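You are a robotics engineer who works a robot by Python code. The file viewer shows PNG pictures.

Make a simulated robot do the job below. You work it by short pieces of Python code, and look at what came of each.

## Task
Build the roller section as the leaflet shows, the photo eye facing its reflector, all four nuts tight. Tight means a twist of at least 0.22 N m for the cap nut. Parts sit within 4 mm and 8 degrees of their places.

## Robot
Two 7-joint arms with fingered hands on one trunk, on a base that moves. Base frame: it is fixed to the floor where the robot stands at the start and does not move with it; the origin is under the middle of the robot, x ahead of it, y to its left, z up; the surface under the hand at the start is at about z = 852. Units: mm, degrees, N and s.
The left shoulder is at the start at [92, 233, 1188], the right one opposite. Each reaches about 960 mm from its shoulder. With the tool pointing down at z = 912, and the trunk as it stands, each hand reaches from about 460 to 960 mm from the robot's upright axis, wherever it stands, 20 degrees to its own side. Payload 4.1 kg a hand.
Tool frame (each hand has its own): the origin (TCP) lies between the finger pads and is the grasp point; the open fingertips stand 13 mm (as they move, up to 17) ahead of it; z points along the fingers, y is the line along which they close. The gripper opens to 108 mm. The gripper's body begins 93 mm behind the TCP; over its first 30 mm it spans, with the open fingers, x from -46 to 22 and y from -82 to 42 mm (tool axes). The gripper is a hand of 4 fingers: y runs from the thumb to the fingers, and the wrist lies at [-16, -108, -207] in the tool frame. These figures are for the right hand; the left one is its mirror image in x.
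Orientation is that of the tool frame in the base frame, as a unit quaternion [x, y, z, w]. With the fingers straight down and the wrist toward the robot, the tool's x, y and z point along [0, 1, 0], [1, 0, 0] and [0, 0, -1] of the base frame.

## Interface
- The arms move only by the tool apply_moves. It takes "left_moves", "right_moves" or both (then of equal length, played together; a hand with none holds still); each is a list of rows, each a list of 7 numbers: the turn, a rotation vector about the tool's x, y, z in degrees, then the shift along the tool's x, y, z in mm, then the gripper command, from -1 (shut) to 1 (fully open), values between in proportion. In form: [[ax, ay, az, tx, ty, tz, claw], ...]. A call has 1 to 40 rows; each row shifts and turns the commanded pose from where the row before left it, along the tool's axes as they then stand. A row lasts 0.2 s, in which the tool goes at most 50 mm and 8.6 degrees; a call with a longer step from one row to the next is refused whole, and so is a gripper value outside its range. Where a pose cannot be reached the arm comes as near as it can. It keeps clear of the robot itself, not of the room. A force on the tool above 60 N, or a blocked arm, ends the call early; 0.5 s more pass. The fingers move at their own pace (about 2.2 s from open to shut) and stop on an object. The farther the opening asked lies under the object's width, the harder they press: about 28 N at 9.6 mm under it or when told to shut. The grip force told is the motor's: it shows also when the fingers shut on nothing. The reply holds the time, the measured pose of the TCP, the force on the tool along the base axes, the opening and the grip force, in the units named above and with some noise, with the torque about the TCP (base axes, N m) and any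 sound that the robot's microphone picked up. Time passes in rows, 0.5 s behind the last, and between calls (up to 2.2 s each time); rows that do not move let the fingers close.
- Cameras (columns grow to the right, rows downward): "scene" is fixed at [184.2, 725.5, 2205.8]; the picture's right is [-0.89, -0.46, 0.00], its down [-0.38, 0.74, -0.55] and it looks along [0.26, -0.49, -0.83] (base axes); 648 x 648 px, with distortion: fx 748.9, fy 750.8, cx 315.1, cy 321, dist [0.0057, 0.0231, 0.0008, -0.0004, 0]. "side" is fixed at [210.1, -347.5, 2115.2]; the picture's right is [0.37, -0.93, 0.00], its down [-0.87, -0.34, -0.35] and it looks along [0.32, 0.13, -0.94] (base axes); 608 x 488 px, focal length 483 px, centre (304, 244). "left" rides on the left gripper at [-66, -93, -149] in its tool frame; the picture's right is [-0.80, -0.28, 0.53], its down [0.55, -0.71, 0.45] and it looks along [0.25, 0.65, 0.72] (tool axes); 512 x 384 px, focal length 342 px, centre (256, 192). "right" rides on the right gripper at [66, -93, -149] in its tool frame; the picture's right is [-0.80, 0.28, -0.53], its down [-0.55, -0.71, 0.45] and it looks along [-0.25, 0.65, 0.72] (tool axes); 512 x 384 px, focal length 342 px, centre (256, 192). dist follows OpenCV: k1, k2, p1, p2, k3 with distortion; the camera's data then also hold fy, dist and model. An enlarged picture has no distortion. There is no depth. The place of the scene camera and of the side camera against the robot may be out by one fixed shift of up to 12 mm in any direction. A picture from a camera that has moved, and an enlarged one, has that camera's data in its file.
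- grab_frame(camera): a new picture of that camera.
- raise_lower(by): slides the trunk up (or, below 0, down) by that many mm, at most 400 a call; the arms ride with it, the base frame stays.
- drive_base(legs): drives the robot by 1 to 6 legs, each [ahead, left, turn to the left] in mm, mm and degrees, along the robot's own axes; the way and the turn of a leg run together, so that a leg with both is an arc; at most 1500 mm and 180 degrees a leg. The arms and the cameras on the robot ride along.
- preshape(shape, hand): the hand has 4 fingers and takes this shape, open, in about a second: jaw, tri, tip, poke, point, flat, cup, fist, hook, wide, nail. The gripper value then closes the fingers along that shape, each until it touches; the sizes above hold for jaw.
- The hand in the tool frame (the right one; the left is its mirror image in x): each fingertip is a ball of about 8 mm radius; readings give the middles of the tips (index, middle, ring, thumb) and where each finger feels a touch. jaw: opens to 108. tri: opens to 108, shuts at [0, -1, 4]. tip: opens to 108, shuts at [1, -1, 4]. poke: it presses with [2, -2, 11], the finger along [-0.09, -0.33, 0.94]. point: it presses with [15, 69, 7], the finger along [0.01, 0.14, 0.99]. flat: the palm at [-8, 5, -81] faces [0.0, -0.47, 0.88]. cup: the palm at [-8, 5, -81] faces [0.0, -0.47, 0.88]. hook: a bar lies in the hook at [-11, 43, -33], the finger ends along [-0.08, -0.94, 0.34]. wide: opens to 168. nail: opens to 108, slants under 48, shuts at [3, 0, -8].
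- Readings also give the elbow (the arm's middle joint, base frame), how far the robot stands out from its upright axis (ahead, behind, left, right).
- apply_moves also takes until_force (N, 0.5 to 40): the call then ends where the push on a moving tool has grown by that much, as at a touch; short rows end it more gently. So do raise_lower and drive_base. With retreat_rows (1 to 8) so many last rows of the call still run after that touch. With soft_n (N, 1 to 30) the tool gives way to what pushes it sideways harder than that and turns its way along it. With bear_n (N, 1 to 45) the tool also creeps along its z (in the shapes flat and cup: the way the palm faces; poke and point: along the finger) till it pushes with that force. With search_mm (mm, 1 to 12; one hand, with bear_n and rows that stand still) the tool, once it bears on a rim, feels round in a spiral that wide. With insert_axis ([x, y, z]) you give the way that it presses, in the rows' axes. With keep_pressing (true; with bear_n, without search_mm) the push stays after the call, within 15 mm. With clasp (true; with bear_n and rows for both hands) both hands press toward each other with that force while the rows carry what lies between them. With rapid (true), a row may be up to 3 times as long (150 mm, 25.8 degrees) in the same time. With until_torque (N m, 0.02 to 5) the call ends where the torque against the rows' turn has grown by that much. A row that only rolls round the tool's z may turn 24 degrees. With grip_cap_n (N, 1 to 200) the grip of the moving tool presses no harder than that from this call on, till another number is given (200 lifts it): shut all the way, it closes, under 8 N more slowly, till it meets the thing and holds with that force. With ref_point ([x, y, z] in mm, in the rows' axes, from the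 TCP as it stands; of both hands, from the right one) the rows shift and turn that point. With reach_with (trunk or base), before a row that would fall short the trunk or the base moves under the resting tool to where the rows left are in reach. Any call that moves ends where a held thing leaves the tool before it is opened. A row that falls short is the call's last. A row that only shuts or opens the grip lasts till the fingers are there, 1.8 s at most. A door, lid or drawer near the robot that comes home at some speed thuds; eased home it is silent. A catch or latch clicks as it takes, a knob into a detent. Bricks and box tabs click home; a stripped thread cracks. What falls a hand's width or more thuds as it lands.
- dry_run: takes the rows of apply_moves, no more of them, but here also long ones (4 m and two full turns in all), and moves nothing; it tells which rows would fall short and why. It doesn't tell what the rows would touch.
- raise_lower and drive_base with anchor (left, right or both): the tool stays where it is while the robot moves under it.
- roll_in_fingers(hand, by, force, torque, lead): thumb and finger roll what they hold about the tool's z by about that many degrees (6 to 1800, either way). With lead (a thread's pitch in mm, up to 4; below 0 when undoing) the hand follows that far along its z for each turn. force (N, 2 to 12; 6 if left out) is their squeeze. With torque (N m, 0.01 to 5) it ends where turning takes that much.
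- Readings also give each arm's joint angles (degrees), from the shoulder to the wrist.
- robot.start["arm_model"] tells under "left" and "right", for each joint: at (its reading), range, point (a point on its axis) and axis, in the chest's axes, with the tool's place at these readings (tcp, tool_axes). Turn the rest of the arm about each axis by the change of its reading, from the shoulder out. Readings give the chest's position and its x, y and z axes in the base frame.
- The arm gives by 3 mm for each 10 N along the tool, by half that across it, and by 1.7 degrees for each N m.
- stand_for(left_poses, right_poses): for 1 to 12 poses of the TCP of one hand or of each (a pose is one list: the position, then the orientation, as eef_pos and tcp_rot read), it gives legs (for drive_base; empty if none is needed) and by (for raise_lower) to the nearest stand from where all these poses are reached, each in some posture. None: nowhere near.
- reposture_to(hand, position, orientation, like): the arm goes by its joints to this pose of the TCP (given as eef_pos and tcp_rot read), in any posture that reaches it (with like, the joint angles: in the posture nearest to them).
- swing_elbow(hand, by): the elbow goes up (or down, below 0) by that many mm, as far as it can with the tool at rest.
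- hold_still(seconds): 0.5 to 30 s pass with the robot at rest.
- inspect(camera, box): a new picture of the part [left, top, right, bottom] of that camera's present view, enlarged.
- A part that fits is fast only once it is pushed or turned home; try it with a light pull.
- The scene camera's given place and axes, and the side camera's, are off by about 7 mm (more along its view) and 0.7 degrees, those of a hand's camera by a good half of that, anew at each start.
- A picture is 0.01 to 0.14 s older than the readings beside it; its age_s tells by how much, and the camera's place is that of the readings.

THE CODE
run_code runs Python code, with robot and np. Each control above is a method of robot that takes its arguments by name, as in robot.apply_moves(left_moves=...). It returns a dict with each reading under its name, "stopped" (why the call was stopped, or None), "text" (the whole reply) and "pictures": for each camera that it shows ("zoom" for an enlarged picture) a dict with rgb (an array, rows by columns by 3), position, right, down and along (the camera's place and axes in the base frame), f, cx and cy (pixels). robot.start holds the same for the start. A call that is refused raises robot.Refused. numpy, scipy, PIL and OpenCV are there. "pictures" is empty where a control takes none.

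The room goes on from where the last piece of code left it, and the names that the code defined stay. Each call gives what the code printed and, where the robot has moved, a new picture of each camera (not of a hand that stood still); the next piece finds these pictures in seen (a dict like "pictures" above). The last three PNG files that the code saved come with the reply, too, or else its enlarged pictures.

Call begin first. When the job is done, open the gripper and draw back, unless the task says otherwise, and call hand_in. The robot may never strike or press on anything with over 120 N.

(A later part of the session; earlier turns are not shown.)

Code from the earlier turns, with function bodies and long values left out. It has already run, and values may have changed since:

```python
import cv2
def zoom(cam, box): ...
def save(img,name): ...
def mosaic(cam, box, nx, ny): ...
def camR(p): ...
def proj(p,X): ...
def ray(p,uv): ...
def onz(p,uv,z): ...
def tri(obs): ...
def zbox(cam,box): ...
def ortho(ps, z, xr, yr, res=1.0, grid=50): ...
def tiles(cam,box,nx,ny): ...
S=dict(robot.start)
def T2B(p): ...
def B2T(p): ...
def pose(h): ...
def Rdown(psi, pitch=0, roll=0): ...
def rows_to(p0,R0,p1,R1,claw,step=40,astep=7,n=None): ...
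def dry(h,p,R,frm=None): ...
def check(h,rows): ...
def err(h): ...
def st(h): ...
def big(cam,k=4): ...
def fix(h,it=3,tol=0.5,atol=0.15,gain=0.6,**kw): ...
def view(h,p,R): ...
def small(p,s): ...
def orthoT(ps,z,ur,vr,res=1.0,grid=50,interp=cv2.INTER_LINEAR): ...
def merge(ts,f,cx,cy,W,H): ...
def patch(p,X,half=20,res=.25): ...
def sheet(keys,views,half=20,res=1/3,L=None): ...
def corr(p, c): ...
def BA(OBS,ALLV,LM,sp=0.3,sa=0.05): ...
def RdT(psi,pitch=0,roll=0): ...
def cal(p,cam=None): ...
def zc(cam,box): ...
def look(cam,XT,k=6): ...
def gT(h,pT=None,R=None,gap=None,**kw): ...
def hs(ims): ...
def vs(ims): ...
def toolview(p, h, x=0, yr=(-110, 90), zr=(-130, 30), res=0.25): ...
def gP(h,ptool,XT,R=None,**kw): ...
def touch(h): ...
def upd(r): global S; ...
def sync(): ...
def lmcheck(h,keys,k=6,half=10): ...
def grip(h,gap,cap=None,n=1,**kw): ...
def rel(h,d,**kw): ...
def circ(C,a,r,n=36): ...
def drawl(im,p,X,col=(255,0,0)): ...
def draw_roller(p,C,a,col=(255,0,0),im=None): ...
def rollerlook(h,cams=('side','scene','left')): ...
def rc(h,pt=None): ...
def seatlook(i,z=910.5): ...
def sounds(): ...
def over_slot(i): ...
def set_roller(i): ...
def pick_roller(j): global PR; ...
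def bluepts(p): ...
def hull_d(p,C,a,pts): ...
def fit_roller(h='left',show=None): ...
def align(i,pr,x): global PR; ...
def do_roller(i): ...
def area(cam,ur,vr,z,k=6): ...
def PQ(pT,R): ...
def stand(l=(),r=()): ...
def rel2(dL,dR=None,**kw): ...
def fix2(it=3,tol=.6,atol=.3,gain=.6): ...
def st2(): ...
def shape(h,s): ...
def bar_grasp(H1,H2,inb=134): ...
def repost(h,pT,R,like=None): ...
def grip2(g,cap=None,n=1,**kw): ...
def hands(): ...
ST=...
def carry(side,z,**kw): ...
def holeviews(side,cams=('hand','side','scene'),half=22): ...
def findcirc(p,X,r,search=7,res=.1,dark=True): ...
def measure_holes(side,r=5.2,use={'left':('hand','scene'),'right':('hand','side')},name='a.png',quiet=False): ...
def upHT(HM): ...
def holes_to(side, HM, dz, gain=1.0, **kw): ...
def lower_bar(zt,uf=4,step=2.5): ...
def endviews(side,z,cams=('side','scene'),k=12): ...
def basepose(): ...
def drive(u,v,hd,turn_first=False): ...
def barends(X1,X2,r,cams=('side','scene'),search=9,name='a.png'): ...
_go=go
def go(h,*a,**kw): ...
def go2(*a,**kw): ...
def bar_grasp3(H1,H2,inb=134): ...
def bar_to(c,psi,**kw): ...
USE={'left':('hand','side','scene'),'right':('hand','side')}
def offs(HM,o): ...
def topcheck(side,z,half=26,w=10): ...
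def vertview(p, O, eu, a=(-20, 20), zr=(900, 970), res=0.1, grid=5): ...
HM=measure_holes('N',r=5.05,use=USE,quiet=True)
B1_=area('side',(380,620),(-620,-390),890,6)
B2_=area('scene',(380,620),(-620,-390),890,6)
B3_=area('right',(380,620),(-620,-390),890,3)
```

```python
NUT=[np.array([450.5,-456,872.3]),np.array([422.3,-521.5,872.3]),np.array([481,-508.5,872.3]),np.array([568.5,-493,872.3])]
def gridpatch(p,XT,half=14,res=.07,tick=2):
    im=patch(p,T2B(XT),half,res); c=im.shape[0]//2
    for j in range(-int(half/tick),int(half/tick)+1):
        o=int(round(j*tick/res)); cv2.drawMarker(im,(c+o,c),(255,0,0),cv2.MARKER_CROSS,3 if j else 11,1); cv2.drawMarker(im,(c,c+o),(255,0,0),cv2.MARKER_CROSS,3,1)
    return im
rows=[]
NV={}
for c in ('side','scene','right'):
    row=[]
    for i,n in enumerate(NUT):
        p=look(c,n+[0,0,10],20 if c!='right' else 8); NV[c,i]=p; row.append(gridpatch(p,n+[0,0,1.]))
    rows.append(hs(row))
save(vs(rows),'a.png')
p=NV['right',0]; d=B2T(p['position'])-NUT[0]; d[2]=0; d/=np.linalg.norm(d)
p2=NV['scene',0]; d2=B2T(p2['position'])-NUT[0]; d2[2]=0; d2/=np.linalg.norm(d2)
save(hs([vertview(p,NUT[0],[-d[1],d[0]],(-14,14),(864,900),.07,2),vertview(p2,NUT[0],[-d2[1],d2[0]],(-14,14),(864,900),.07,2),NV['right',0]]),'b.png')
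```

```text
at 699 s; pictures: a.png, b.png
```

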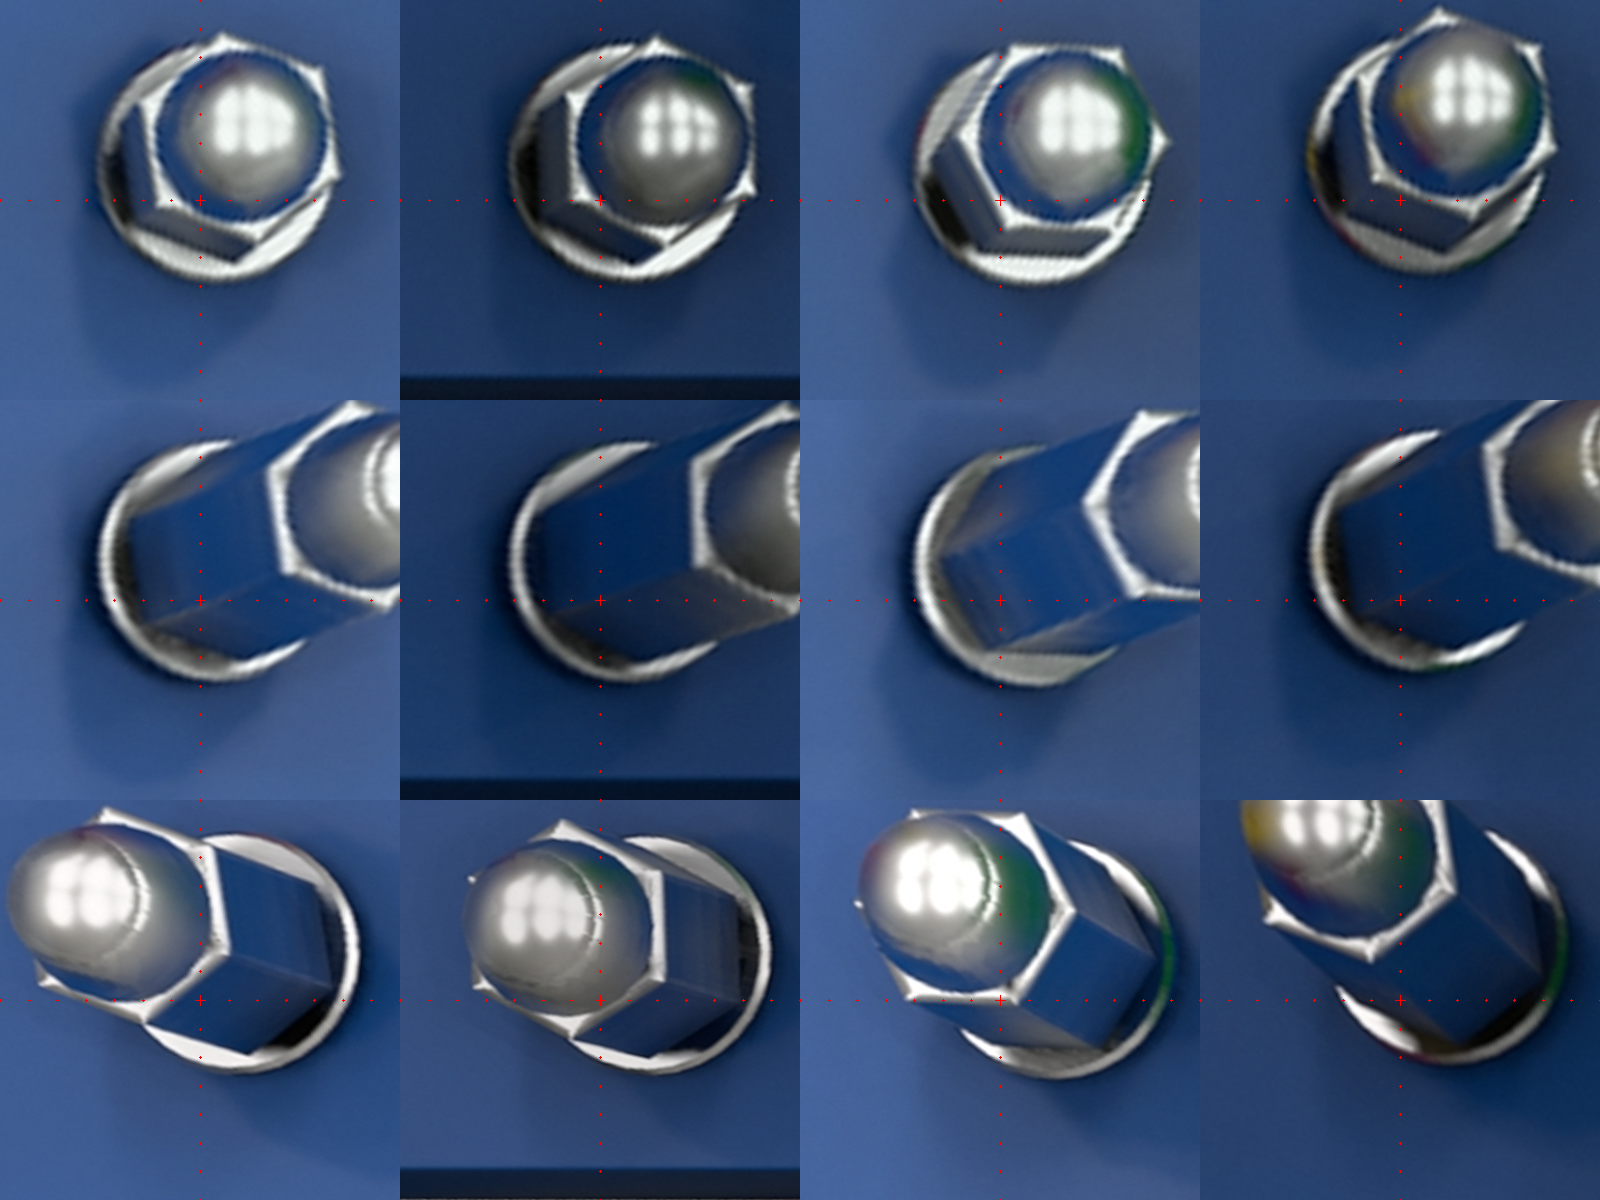

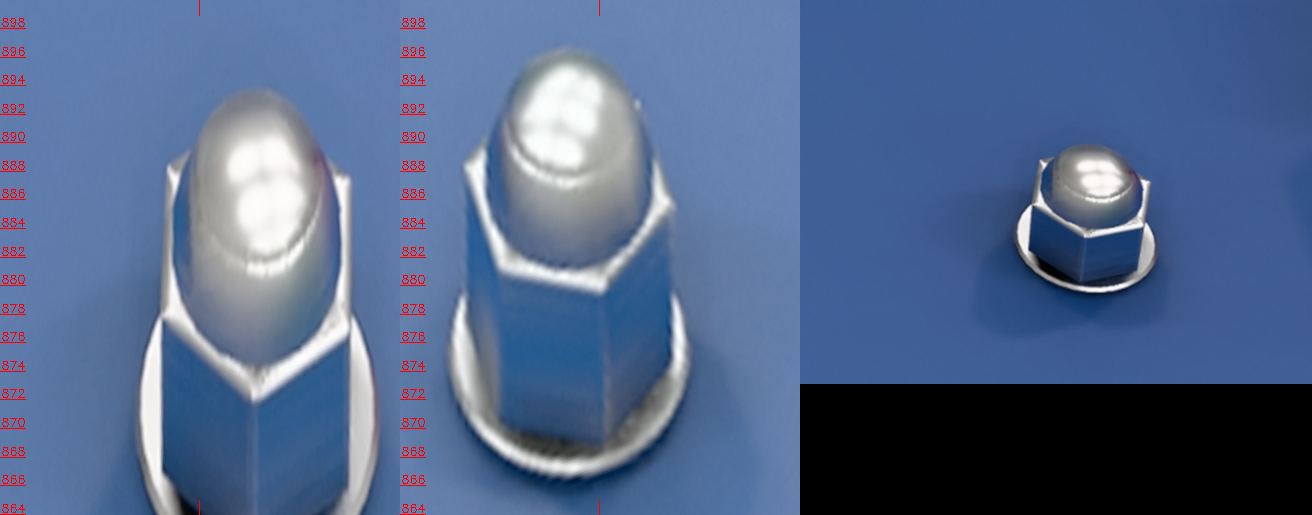

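```python
h='right'
NUT=[np.array([453.1,-457.2,872.3]),np.array([424.9,-523.5,872.3]),np.array([483.4,-510.8,872.3]),np.array([571.6,-494.9,872.3])]
NPSI=[-20.3,-28,-2,-20.3]
def draw_nut(im,p,XT,psi,col=(255,0,0),axis=None):
    B=T2B(XT); z=np.array([0,0,1.])
    drawl(im,p,circ(B+z*1.0,z,8.4),col)
    a=np.radians(psi+30+60*np.arange(7)); H=T2B(np.stack([7.5*np.cos(a),7.5*np.sin(a),0*a],1))
    drawl(im,p,B+H+z*11.7,col)
    return im
def nutlook(h,XT,psi,cams=('hand','scene','side')):
    ims=[]
    for c in cams:
        p=look(h if c=='hand' else c,np.asarray(XT)+[0,0,6],6 if c=='hand' else 20); im=p['rgb'].copy(); draw_nut(im,p,XT,psi)
        ims.append(cv2.resize(im,None,fx=420/im.shape[0],fy=420/im.shape[0],interpolation=cv2.INTER_CUBIC))
    return hs(ims)
PN=np.array([0.3,-0.7,0.])
i=2
gT(h,[480,-560,1040],RdT(NPSI[i]),gap=26); gP(h,PN,NUT[i]+[0,0,60]); gP(h,PN,NUT[i]+[0,0,32],step=8,still=1); fix(h,3,tol=.5,atol=.4); st(h); print(S['right_fingertips'],S['right_joint angles'])
save(nutlook(h,NUT[i],NPSI[i]),'a.png')
```

```text
right T [ 483.68 -511.36  904.3 ] err [-0.41 -0.23  0.  ] [-0.09  0.07 -0.09] F [-0.26  0.25  0.6 ] M [-0.    0.01 -0.02] gap 25.3 grip 0.0
[[0.1, 21.5, 4.2], [-9.9, -3.8, -49.5], [-27.5, -6.8, -59.0], [-0.7, -22.0, 2.6]] [26.8, 87.9, -39.3, 109.5, 60.2, -47.0, 43.1]
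at 704 s; pictures: scene, right, side, a.png
```

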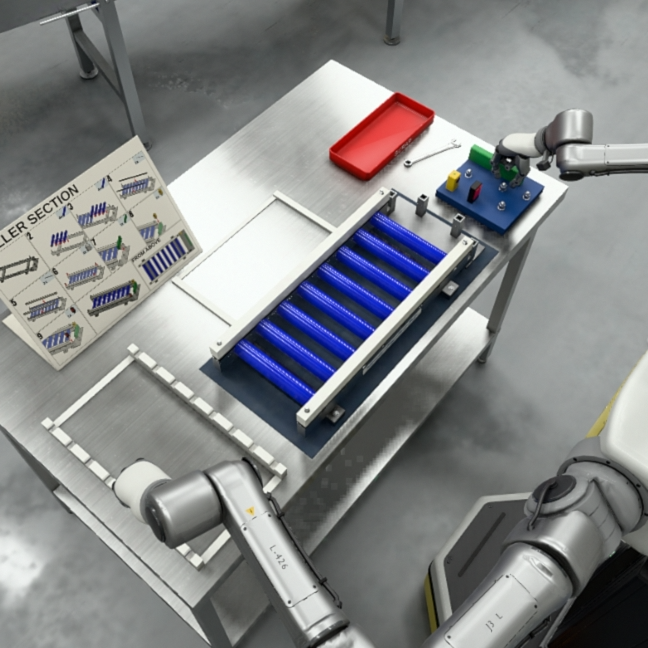

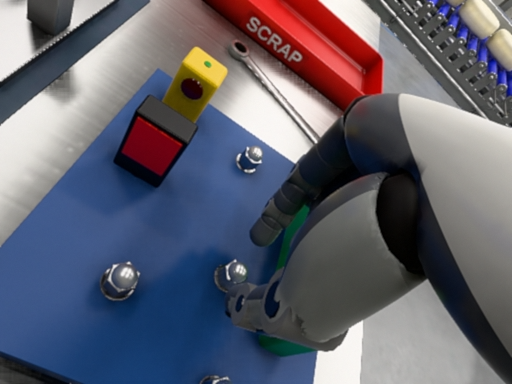

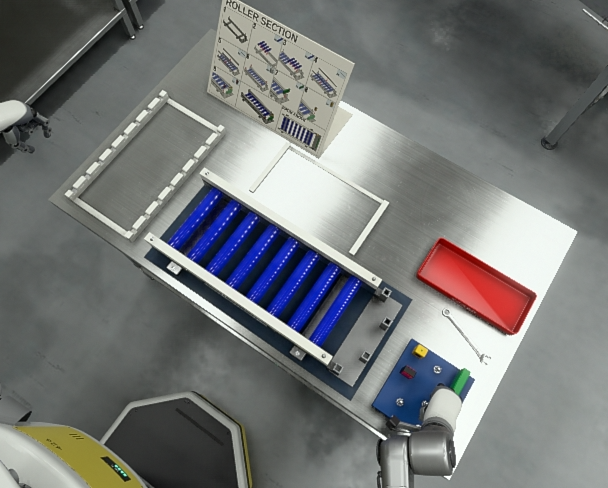

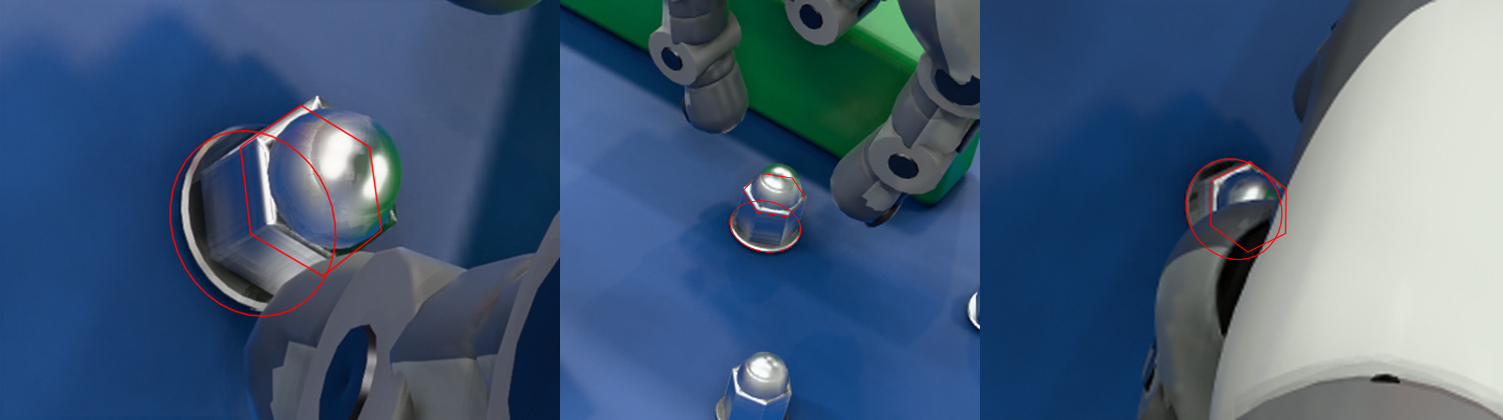

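```python
import inspect as _ins
st('right')
```

```text
right T [ 483.68 -511.36  904.3 ] err [-0.41 -0.23  0.  ] [-0.09  0.07 -0.09] F [-0.26  0.25  0.6 ] M [-0.    0.01 -0.02] gap 25.3 grip 0.0
at 704 s; pictures: none, as the robot has not moved
```

```python
h='right'; i=2
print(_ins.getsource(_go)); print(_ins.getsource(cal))
print({k:v for k,v in S.items() if k.startswith('right') })
save(nutlook(h,np.array([*NUT[i],872.3]),NPSI[i]),'a.png')
save(robot.grab_frame(camera='scene')['pictures']['scene']['rgb'],'b.png')
save(robot.grab_frame(camera='right')['pictures']['right']['rgb'],'c.png')
```

```text
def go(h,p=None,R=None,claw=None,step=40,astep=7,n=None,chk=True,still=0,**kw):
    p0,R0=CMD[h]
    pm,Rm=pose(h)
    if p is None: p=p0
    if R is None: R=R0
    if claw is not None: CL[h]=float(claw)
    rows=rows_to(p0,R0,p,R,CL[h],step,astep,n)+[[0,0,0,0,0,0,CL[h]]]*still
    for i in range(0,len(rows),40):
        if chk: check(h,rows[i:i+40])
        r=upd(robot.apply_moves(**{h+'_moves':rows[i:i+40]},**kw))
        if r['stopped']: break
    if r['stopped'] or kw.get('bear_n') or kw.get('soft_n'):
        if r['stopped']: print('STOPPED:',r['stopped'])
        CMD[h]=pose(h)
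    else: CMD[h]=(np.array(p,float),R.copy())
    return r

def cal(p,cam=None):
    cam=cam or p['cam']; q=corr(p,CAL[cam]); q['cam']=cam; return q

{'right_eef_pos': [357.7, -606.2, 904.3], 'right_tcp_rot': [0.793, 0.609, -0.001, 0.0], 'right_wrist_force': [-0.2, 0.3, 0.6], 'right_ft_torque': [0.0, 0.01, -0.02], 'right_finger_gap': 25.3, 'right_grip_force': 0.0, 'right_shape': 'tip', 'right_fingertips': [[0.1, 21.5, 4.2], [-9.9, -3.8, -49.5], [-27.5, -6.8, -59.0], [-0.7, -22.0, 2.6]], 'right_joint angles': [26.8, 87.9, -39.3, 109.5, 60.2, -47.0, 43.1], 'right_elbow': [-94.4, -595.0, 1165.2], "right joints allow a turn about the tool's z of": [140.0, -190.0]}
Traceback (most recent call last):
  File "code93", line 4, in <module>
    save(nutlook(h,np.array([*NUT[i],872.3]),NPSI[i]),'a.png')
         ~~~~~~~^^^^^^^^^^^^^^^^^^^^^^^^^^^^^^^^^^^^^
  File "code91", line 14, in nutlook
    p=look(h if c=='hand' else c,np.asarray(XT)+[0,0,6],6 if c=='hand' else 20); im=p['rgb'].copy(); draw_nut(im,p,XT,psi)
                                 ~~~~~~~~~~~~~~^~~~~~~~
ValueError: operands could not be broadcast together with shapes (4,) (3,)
at 704 s; pictures: none, as the robot has not moved
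```

```python
print(NUT)
save(nutlook(h,np.array(NUT[i]),NPSI[i]),'a.png')
save(robot.grab_frame(camera='scene')['pictures']['scene']['rgb'],'b.png')
save(robot.grab_frame(camera='right')['pictures']['right']['rgb'],'c.png')
```

```text
[array([ 453.1, -457.2,  872.3]), array([ 424.9, -523.5,  872.3]), array([ 483.4, -510.8,  872.3]), array([ 571.6, -494.9,  872.3])]
at 704 s; pictures: a.png, b.png, c.png
```

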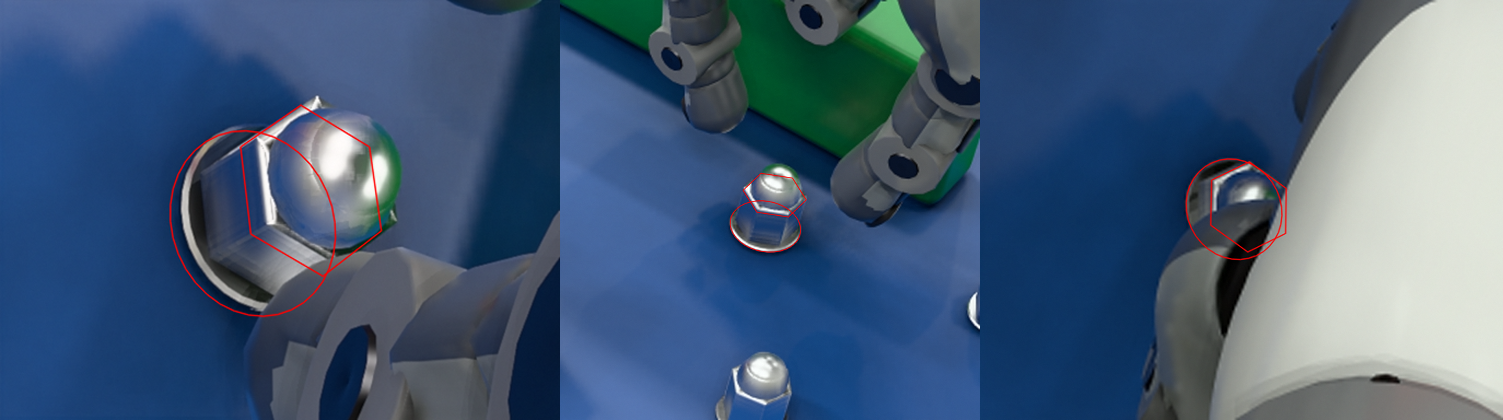

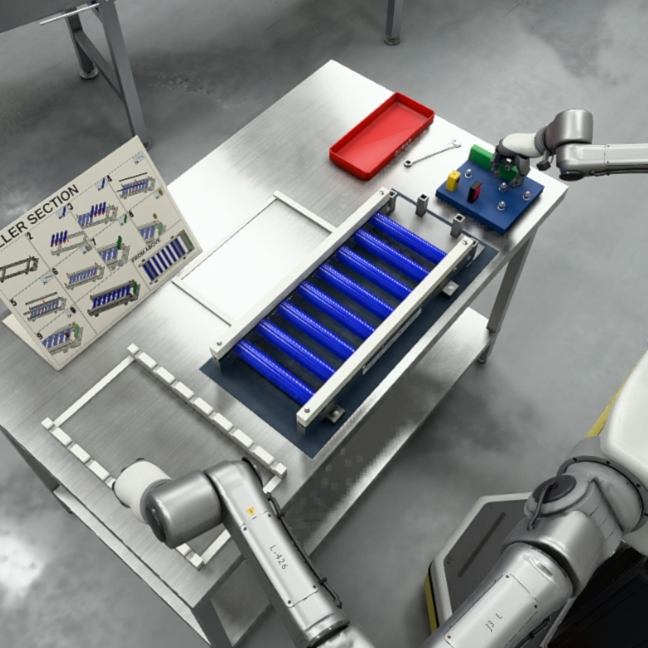

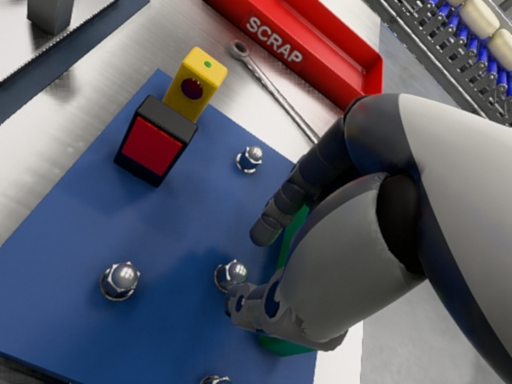

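```python
r=gT(h,[483.5,-511.1,886.0],RdT(NPSI[i]),step=5,until_force=4)
st(h); print(touch(h))
fix(h); st(h)
save(nutlook(h,np.array(NUT[i]),NPSI[i]),'a.png')
```

```text
right T [ 486.08 -510.19  884.6 ] err [ 2.58  0.91 -1.4 ] [-0.16 -0.02 -0.09] F [ 0.05  0.22 -0.6 ] M [ 0.02  0.04 -0.03] gap 25.3 grip 0.1
[[3.3, 22.7, 12.6], None, None, None]
right T [ 483.45 -511.72  886.4 ] err [-0.05 -0.62  0.4 ] [0.16 0.02 0.16] F [ 0.17  1.06 -0.4 ] M [-0.01 -0.01 -0.01] gap 25.3 grip 0.1
at 707 s; pictures: scene, right, side, a.png
```

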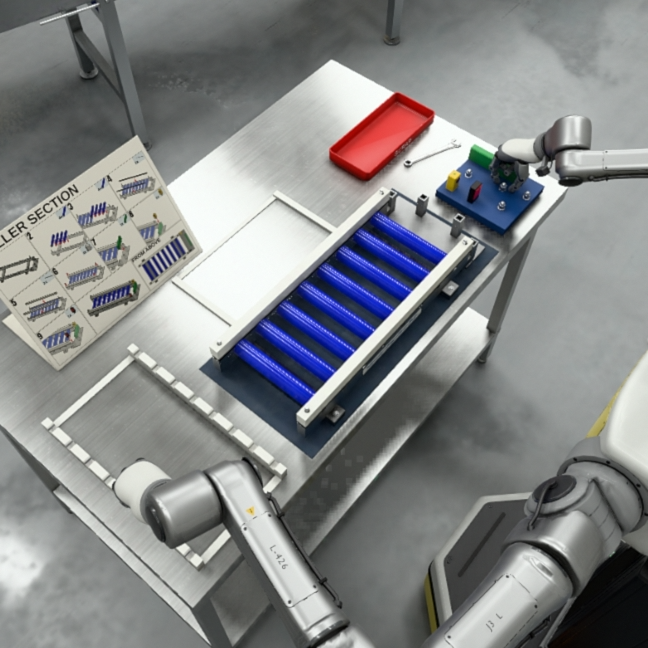

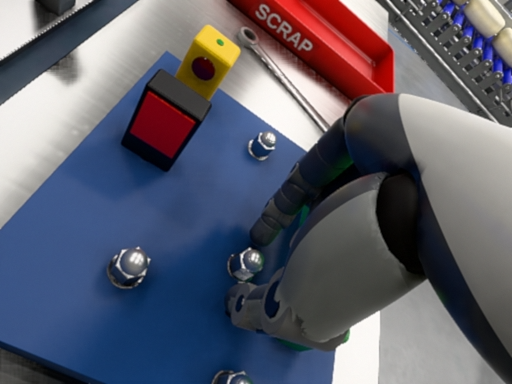

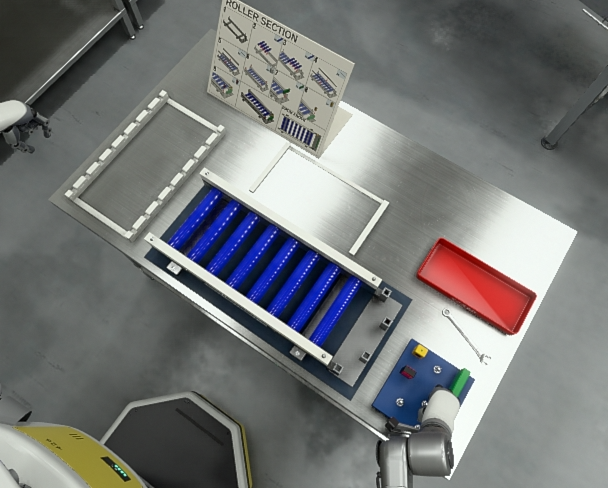

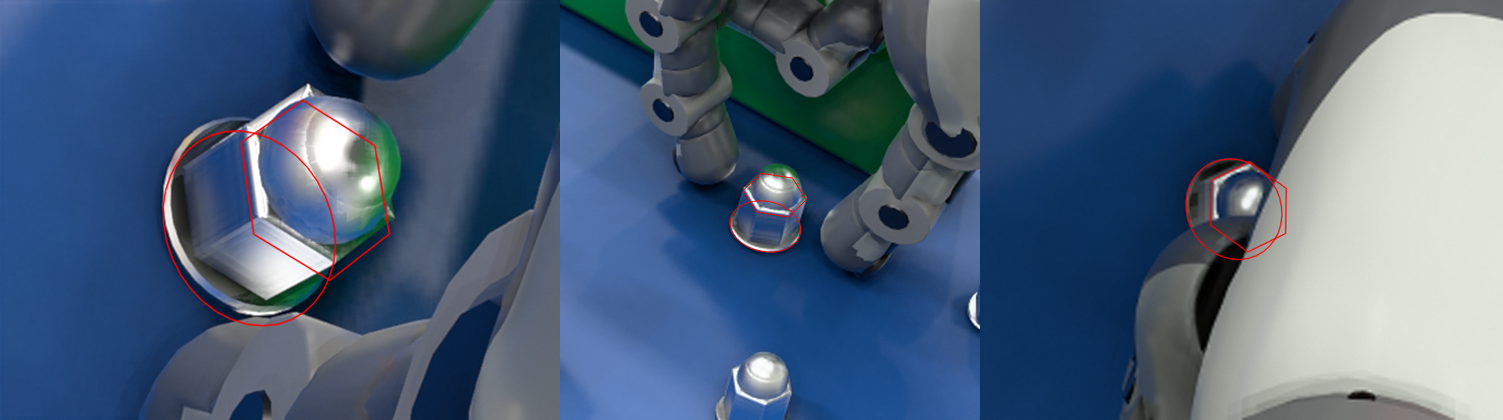

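```python
r=grip(h,0,cap=8); 
r=upd(robot.hold_still(seconds=0.5))
st(h); print(touch(h),S['right_fingertips'])
save(nutlook(h,np.array(NUT[i]),NPSI[i]),'a.png')
```

```text
right T [ 483.53 -511.6   886.4 ] err [ 0.03 -0.5   0.4 ] [0.16 0.02 0.16] F [-0.23 -0.36 -0.4 ] M [-0.01 -0.    0.01] gap 9.5 grip 8.6
[[1.3, 6.5, 4.3], None, None, [-0.2, -6.1, 3.2]] [[0.7, 11.8, 4.4], [-9.3, -3.6, -59.7], [-27.1, -6.1, -69.1], [-0.4, -11.6, 3.2]]
at 709 s; pictures: scene, right, side, a.png
```

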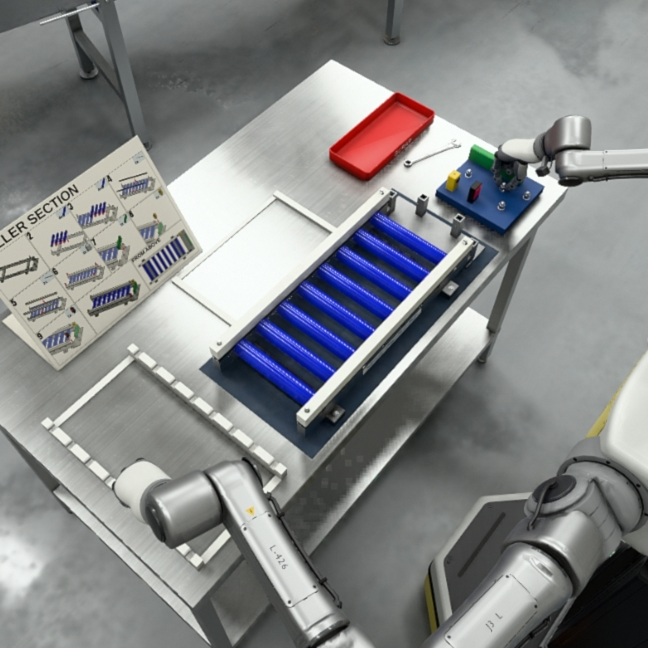

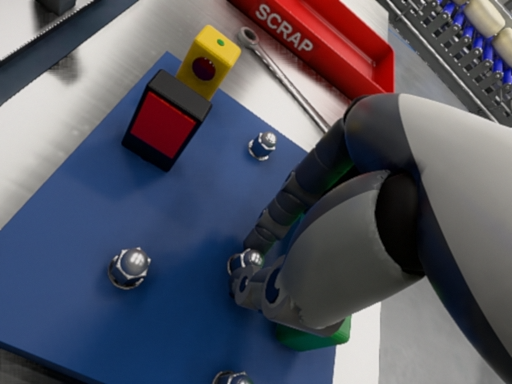

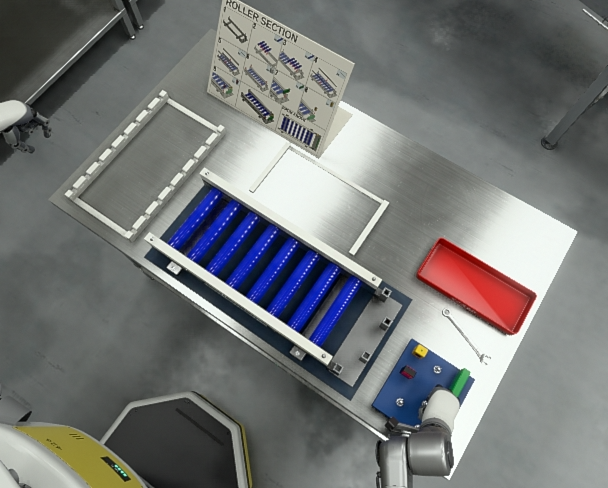

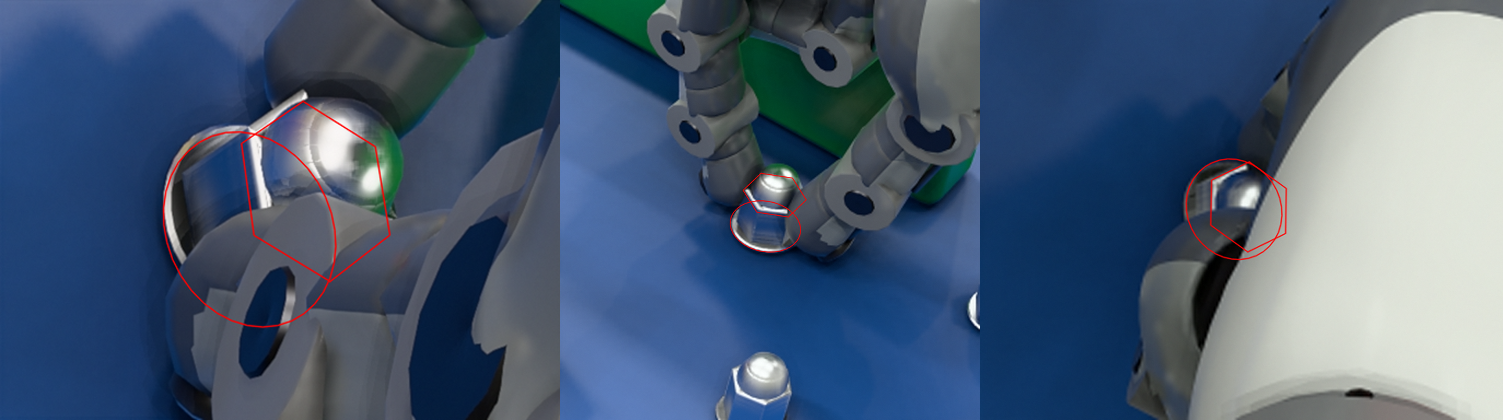

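```python
p,R=pose(h); PN=R.T@(T2B(NUT[i])-p); print('PN',PN)
rel(h,[0,0,24],step=6)
st(h); print(touch(h))
p,R=pose(h); X=B2T(p+R@PN)
a=nutlook(h,X,NPSI[i])
rel(h,[0,0,90],step=20)
st(h); print(touch(h))
p,R=pose(h); X=B2T(p+R@PN)
save(vs([a,nutlook(h,X,NPSI[i])]),'a.png')
```

```text
PN [ 0.75 -0.15 14.1 ]
right T [ 483.67 -511.77  911.8 ] err [ 0.17 -0.67  1.8 ] [ 0.09 -0.07  0.16] F [-0.21  0.47 -0.5 ] M [-0.03  0.01  0.02] gap 9.6 grip 8.2
[[1.1, 7.0, 4.2], None, None, [0.7, -6.6, 3.6]]
right T [ 483.15 -510.86 1000.3 ] err [-0.35  0.24  0.3 ] [ 0.09 -0.07  0.16] F [-0.44 -0.31 -0.4 ] M [-0.01 -0.01  0.  ] gap 10.0 grip 7.9
[[1.3, 5.9, 4.7], None, None, [1.0, -5.7, 3.4]]
at 712 s; pictures: scene, right, side, a.png
```

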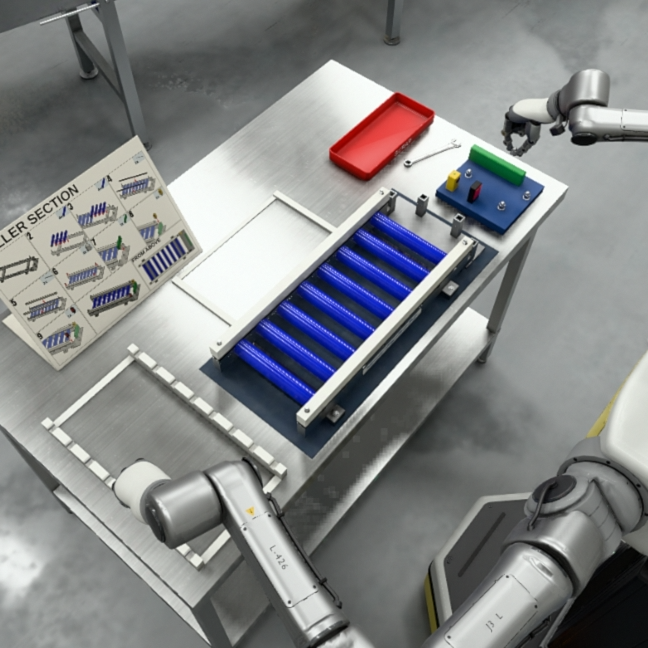

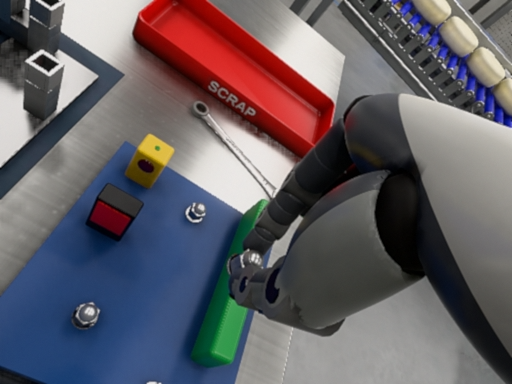

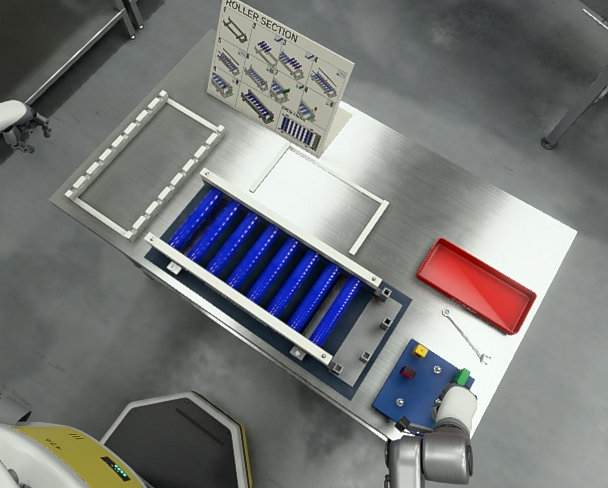

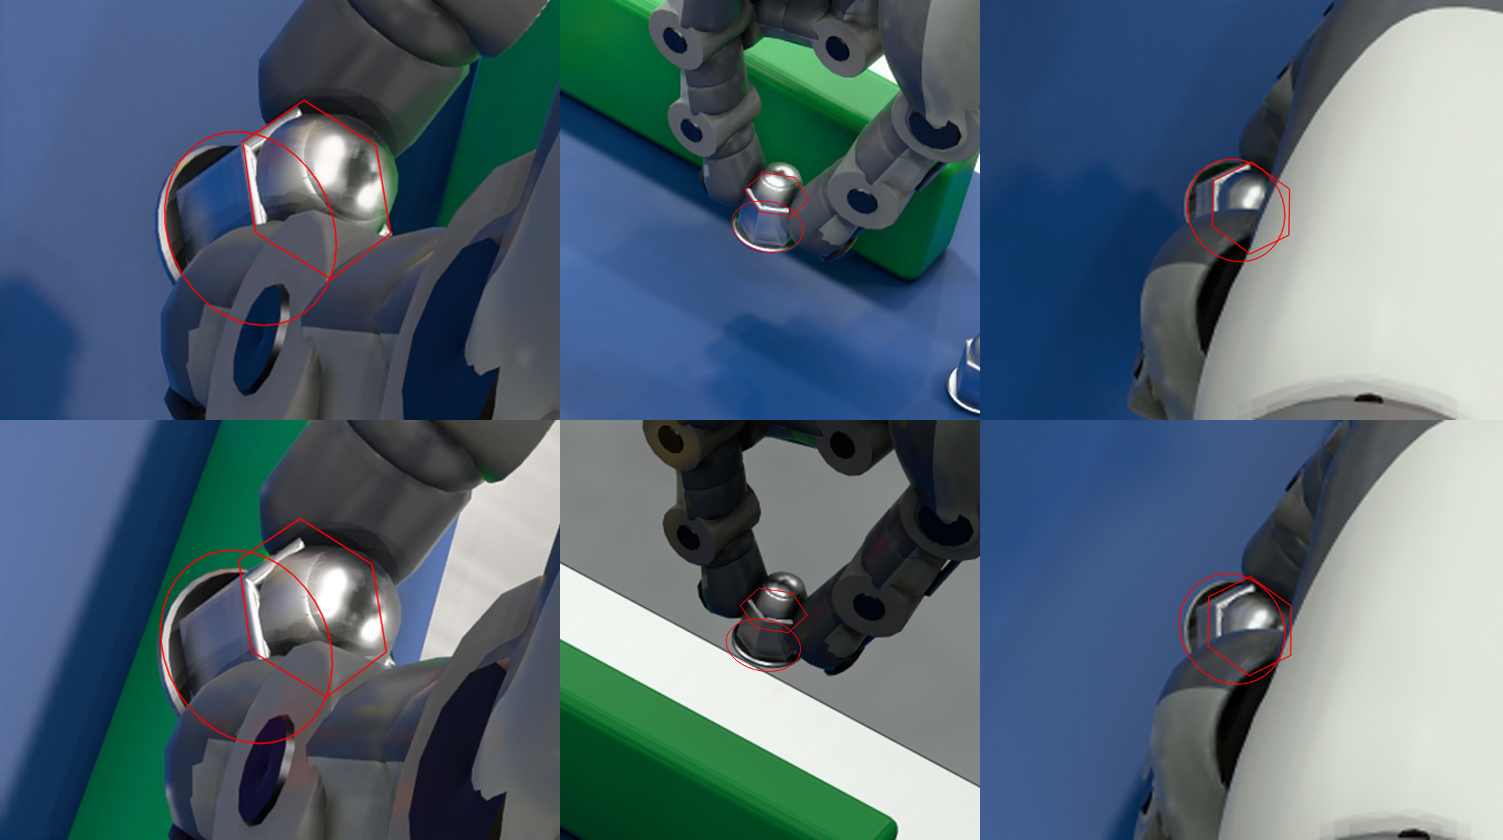

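```python
SF=np.array(ST['F']['right'],float); print(SF)
gP(h,PN,[SF[0],SF[1],1000],RdT(0),step=25)
gP(h,PN,[SF[0],SF[1],972],RdT(0),step=8)
fix(h); st(h); print(touch(h), S['right_joint angles'])
p,R=pose(h); X=B2T(p+R@PN); print(X)
def studlook(h,XT,STUD,psi=0,k=20):
    ims=[]
    for c in ('hand','scene','side'):
        p=look(h if c=='hand' else c,(np.asarray(XT)+STUD)/2,5 if c=='hand' else k); im=p['rgb'].copy(); draw_nut(im,p,XT,psi)
        drawl(im,p,circ(T2B([STUD[0],STUD[1],963.7]),np.array([0,0,1.]),3.5),(0,255,0))
        ims.append(cv2.resize(im,None,fx=480/im.shape[0],fy=480/im.shape[0],interpolation=cv2.INTER_CUBIC))
    return hs(ims)
SF=np.array([SF[0],SF[1],963.7])
save(studlook(h,X,SF),'a.png')
```

```text
[ 657.3  -247.25  963.7 ]
right T [ 657.35 -246.85  986.  ] err [-0.09  1.15 -0.1 ] [-0.04  0.32 -0.46] F [-0.47  0.71  0.2 ] M [ 0.01 -0.01 -0.02] gap 9.9 grip 7.9
[[1.3, 7.0, 4.3], None, None, [1.1, -6.3, 3.1]] [64.4, 52.2, -52.0, 92.2, 52.2, -75.2, 51.1]
[ 657.13 -246.11  971.9 ]
at 718 s; pictures: scene, right, side, a.png
```

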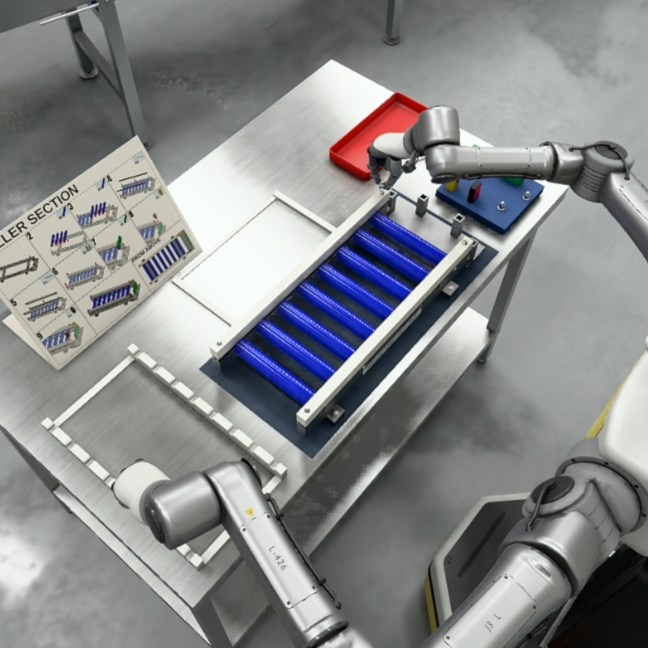

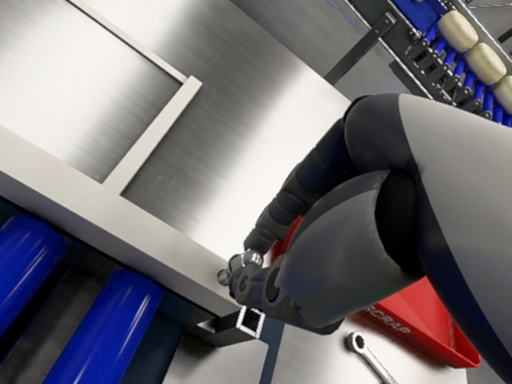

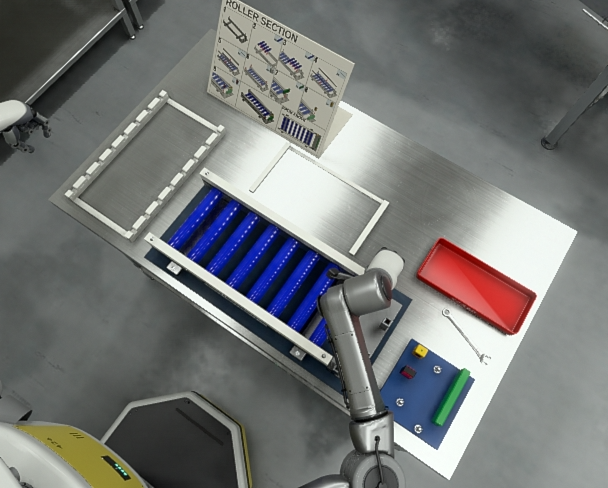

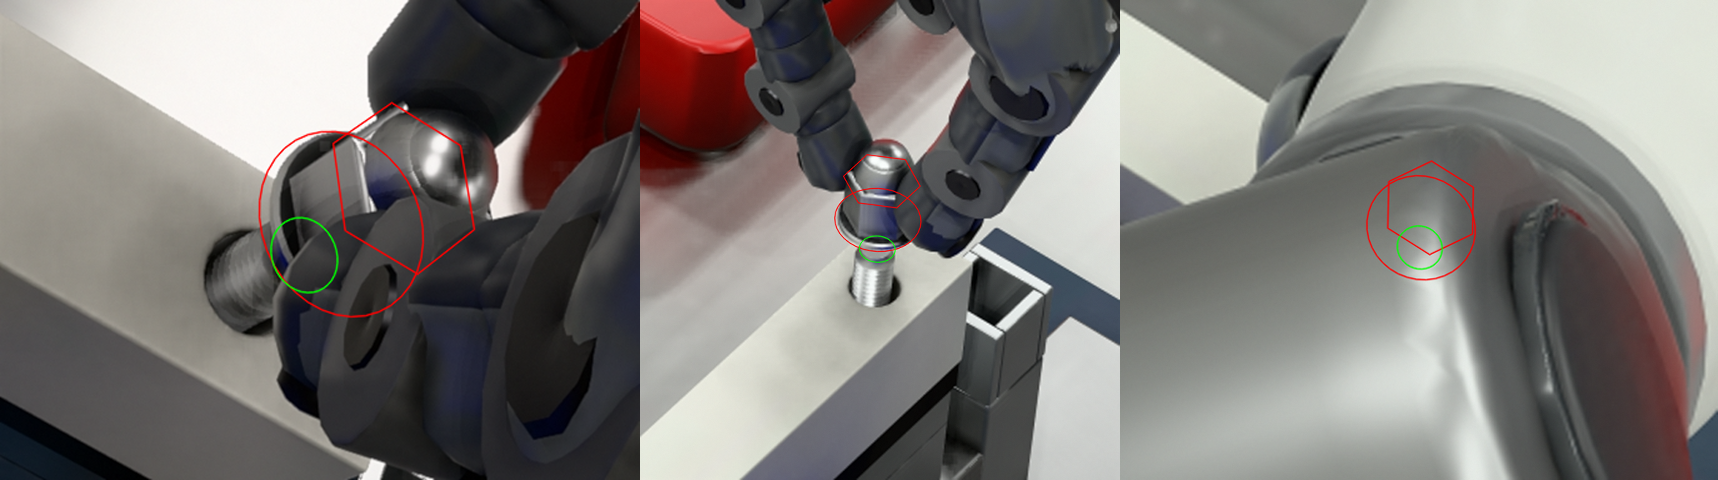

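```python
PN=np.array([0.2,-0.15,14.1])
gP(h,PN,[SF[0],SF[1],966.5],RdT(0),step=2)
fix(h); st(h); print(touch(h))
p,R=pose(h); X=B2T(p+R@PN); print(X)
save(studlook(h,X,SF,k=28),'a.png')
```

```text
right T [ 657.51 -247.54  980.4 ] err [ 0.06 -0.09 -0.2 ] [0.07 0.09 0.11] F [-0.45 -0.72 -1.  ] M [-0.01  0.01  0.  ] gap 9.9 grip 7.7
[[0.2, 7.3, 3.6], None, None, [1.1, -6.4, 3.0]]
[ 657.33 -247.32  966.3 ]
at 721 s; pictures: scene, right, side, a.png
```

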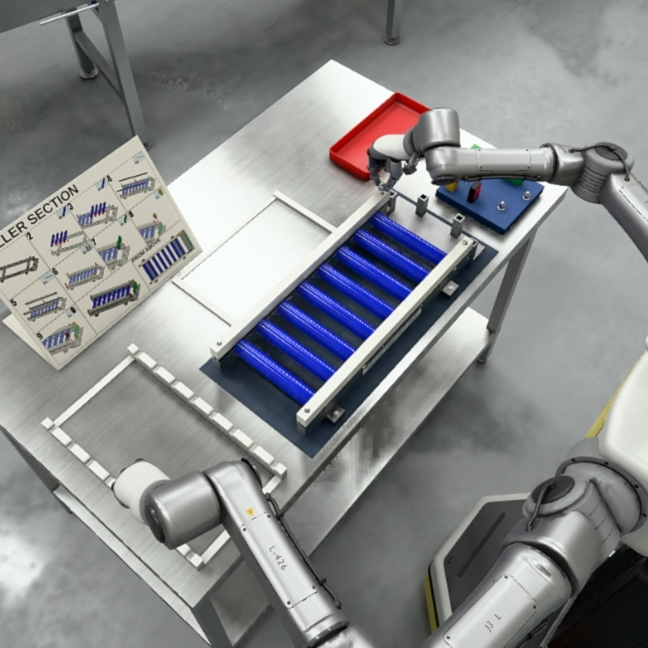

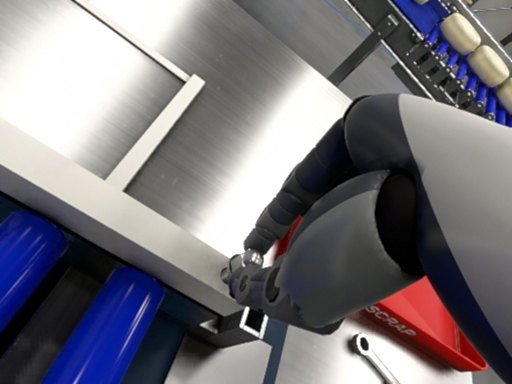

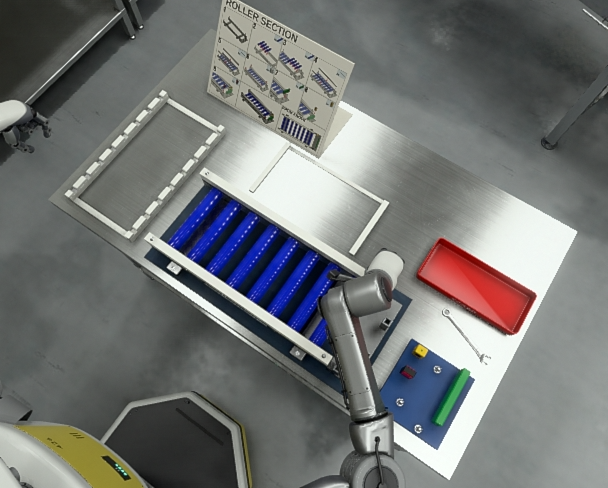

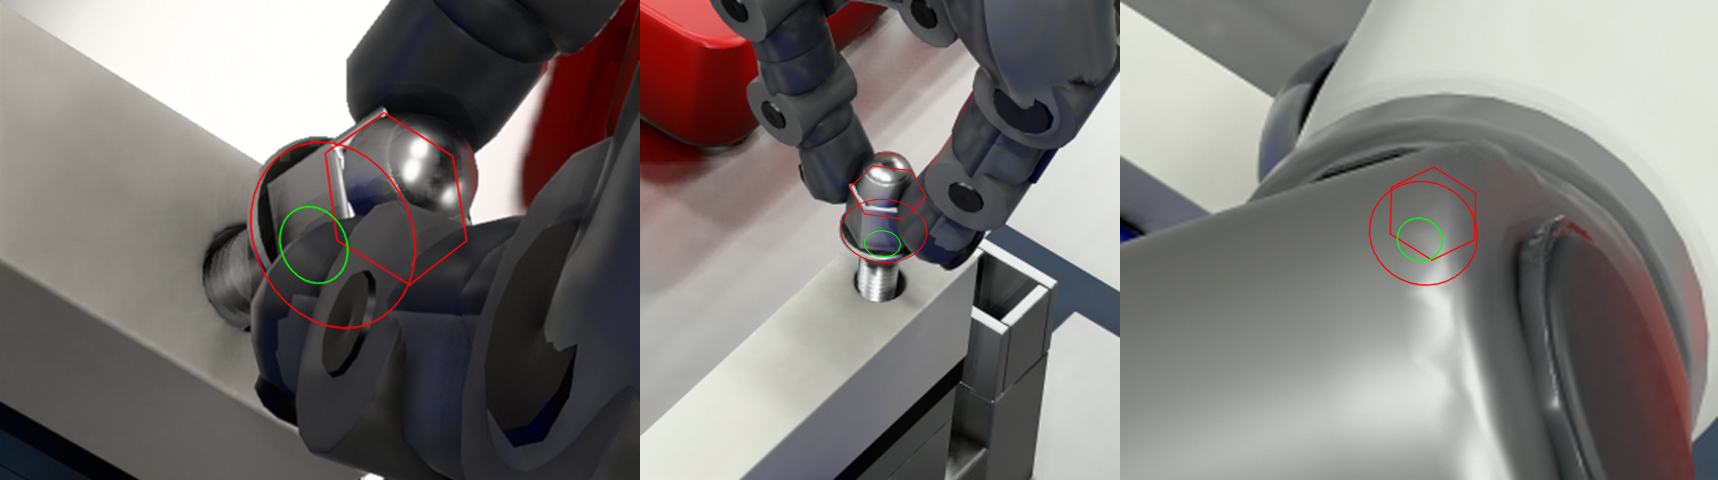

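```python
r=gP(h,PN,[SF[0],SF[1]+0.3,958],RdT(0),step=1,until_force=2.0)
st(h); print(touch(h))
p,R=pose(h); X=B2T(p+R@PN); print(X)
print(r['text'][:1500])
save(studlook(h,X,SF,k=28),'a.png')
```

```text
right T [ 657.69 -248.32  972.2 ] err [ 0.24 -1.17  0.1 ] [0.07 0.09 0.11] F [ 0.01 -0.92  0.8 ] M [0.03 0.02 0.01] gap 9.9 grip 7.9
[[0.8, 7.4, 3.7], None, None, [1.2, -6.3, 2.3]]
[ 657.51 -248.1   958.1 ]
time: 723.2
left_eef_pos: [572.9, 481.6, 1096.8]
left_tcp_rot: [0.781, 0.624, 0.0, 0.001]
left_wrist_force: [0.0, 0.6, -1.0]
left_ft_torque: [0.03, 0.01, 0.0]
left_finger_gap: 38.4
left_grip_force: 0.0
left_shape: tip
left_fingertips: [[-0.8, 26.1, 4.0], [9.6, -4.4, -51.4], [26.8, -7.5, -60.5], [1.8, -25.0, 3.3]]
left_joint angles: [36.9, 105.7, -31.5, 104.7, 94.7, -55.2, 20.3]
left_elbow: [137.4, 599.3, 1280.5]
right_eef_pos: [585.9, -388.5, 972.2]
right_tcp_rot: [0.781, 0.624, 0.0, -0.001]
right_wrist_force: [-0.2, -0.9, 0.8]
right_ft_torque: [0.03, 0.01, 0.01]
right_finger_gap: 9.9
right_grip_force: 7.9
right_shape: tip
right_fingertips: [[0.7, 11.8, 4.4], [-8.4, -1.7, -63.4], [-27.2, -4.8, -71.0], [0.4, -11.8, 2.6]]
right_touch: [[0.8, 7.4, 3.7], -, -, [1.2, -6.3, 2.3]]
right_joint angles: [63.1, 51.9, -52.1, 92.3, 51.3, -73.7, 51.0]
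right_elbow: [158.5, -500.3, 1111.8]
right joints allow a turn about the tool's z of: [110.0, -90.0]
trunk travel left (down, up): [-675.0, 265.0]
robot x, y, heading: [-117.7, 39.8, -12.8]
stands out: [829.0, 289.0, 680.0, 542.0]
chest position: [-113.5, 38.8, 1166.2]
chest axes: [[0.975, -0.2221, -0.0039], [0.2221, 0.975, -0.001], [0.004, 0.0001, 1.0]]
at 723 s; pictures: scene, right, side, a.png
```

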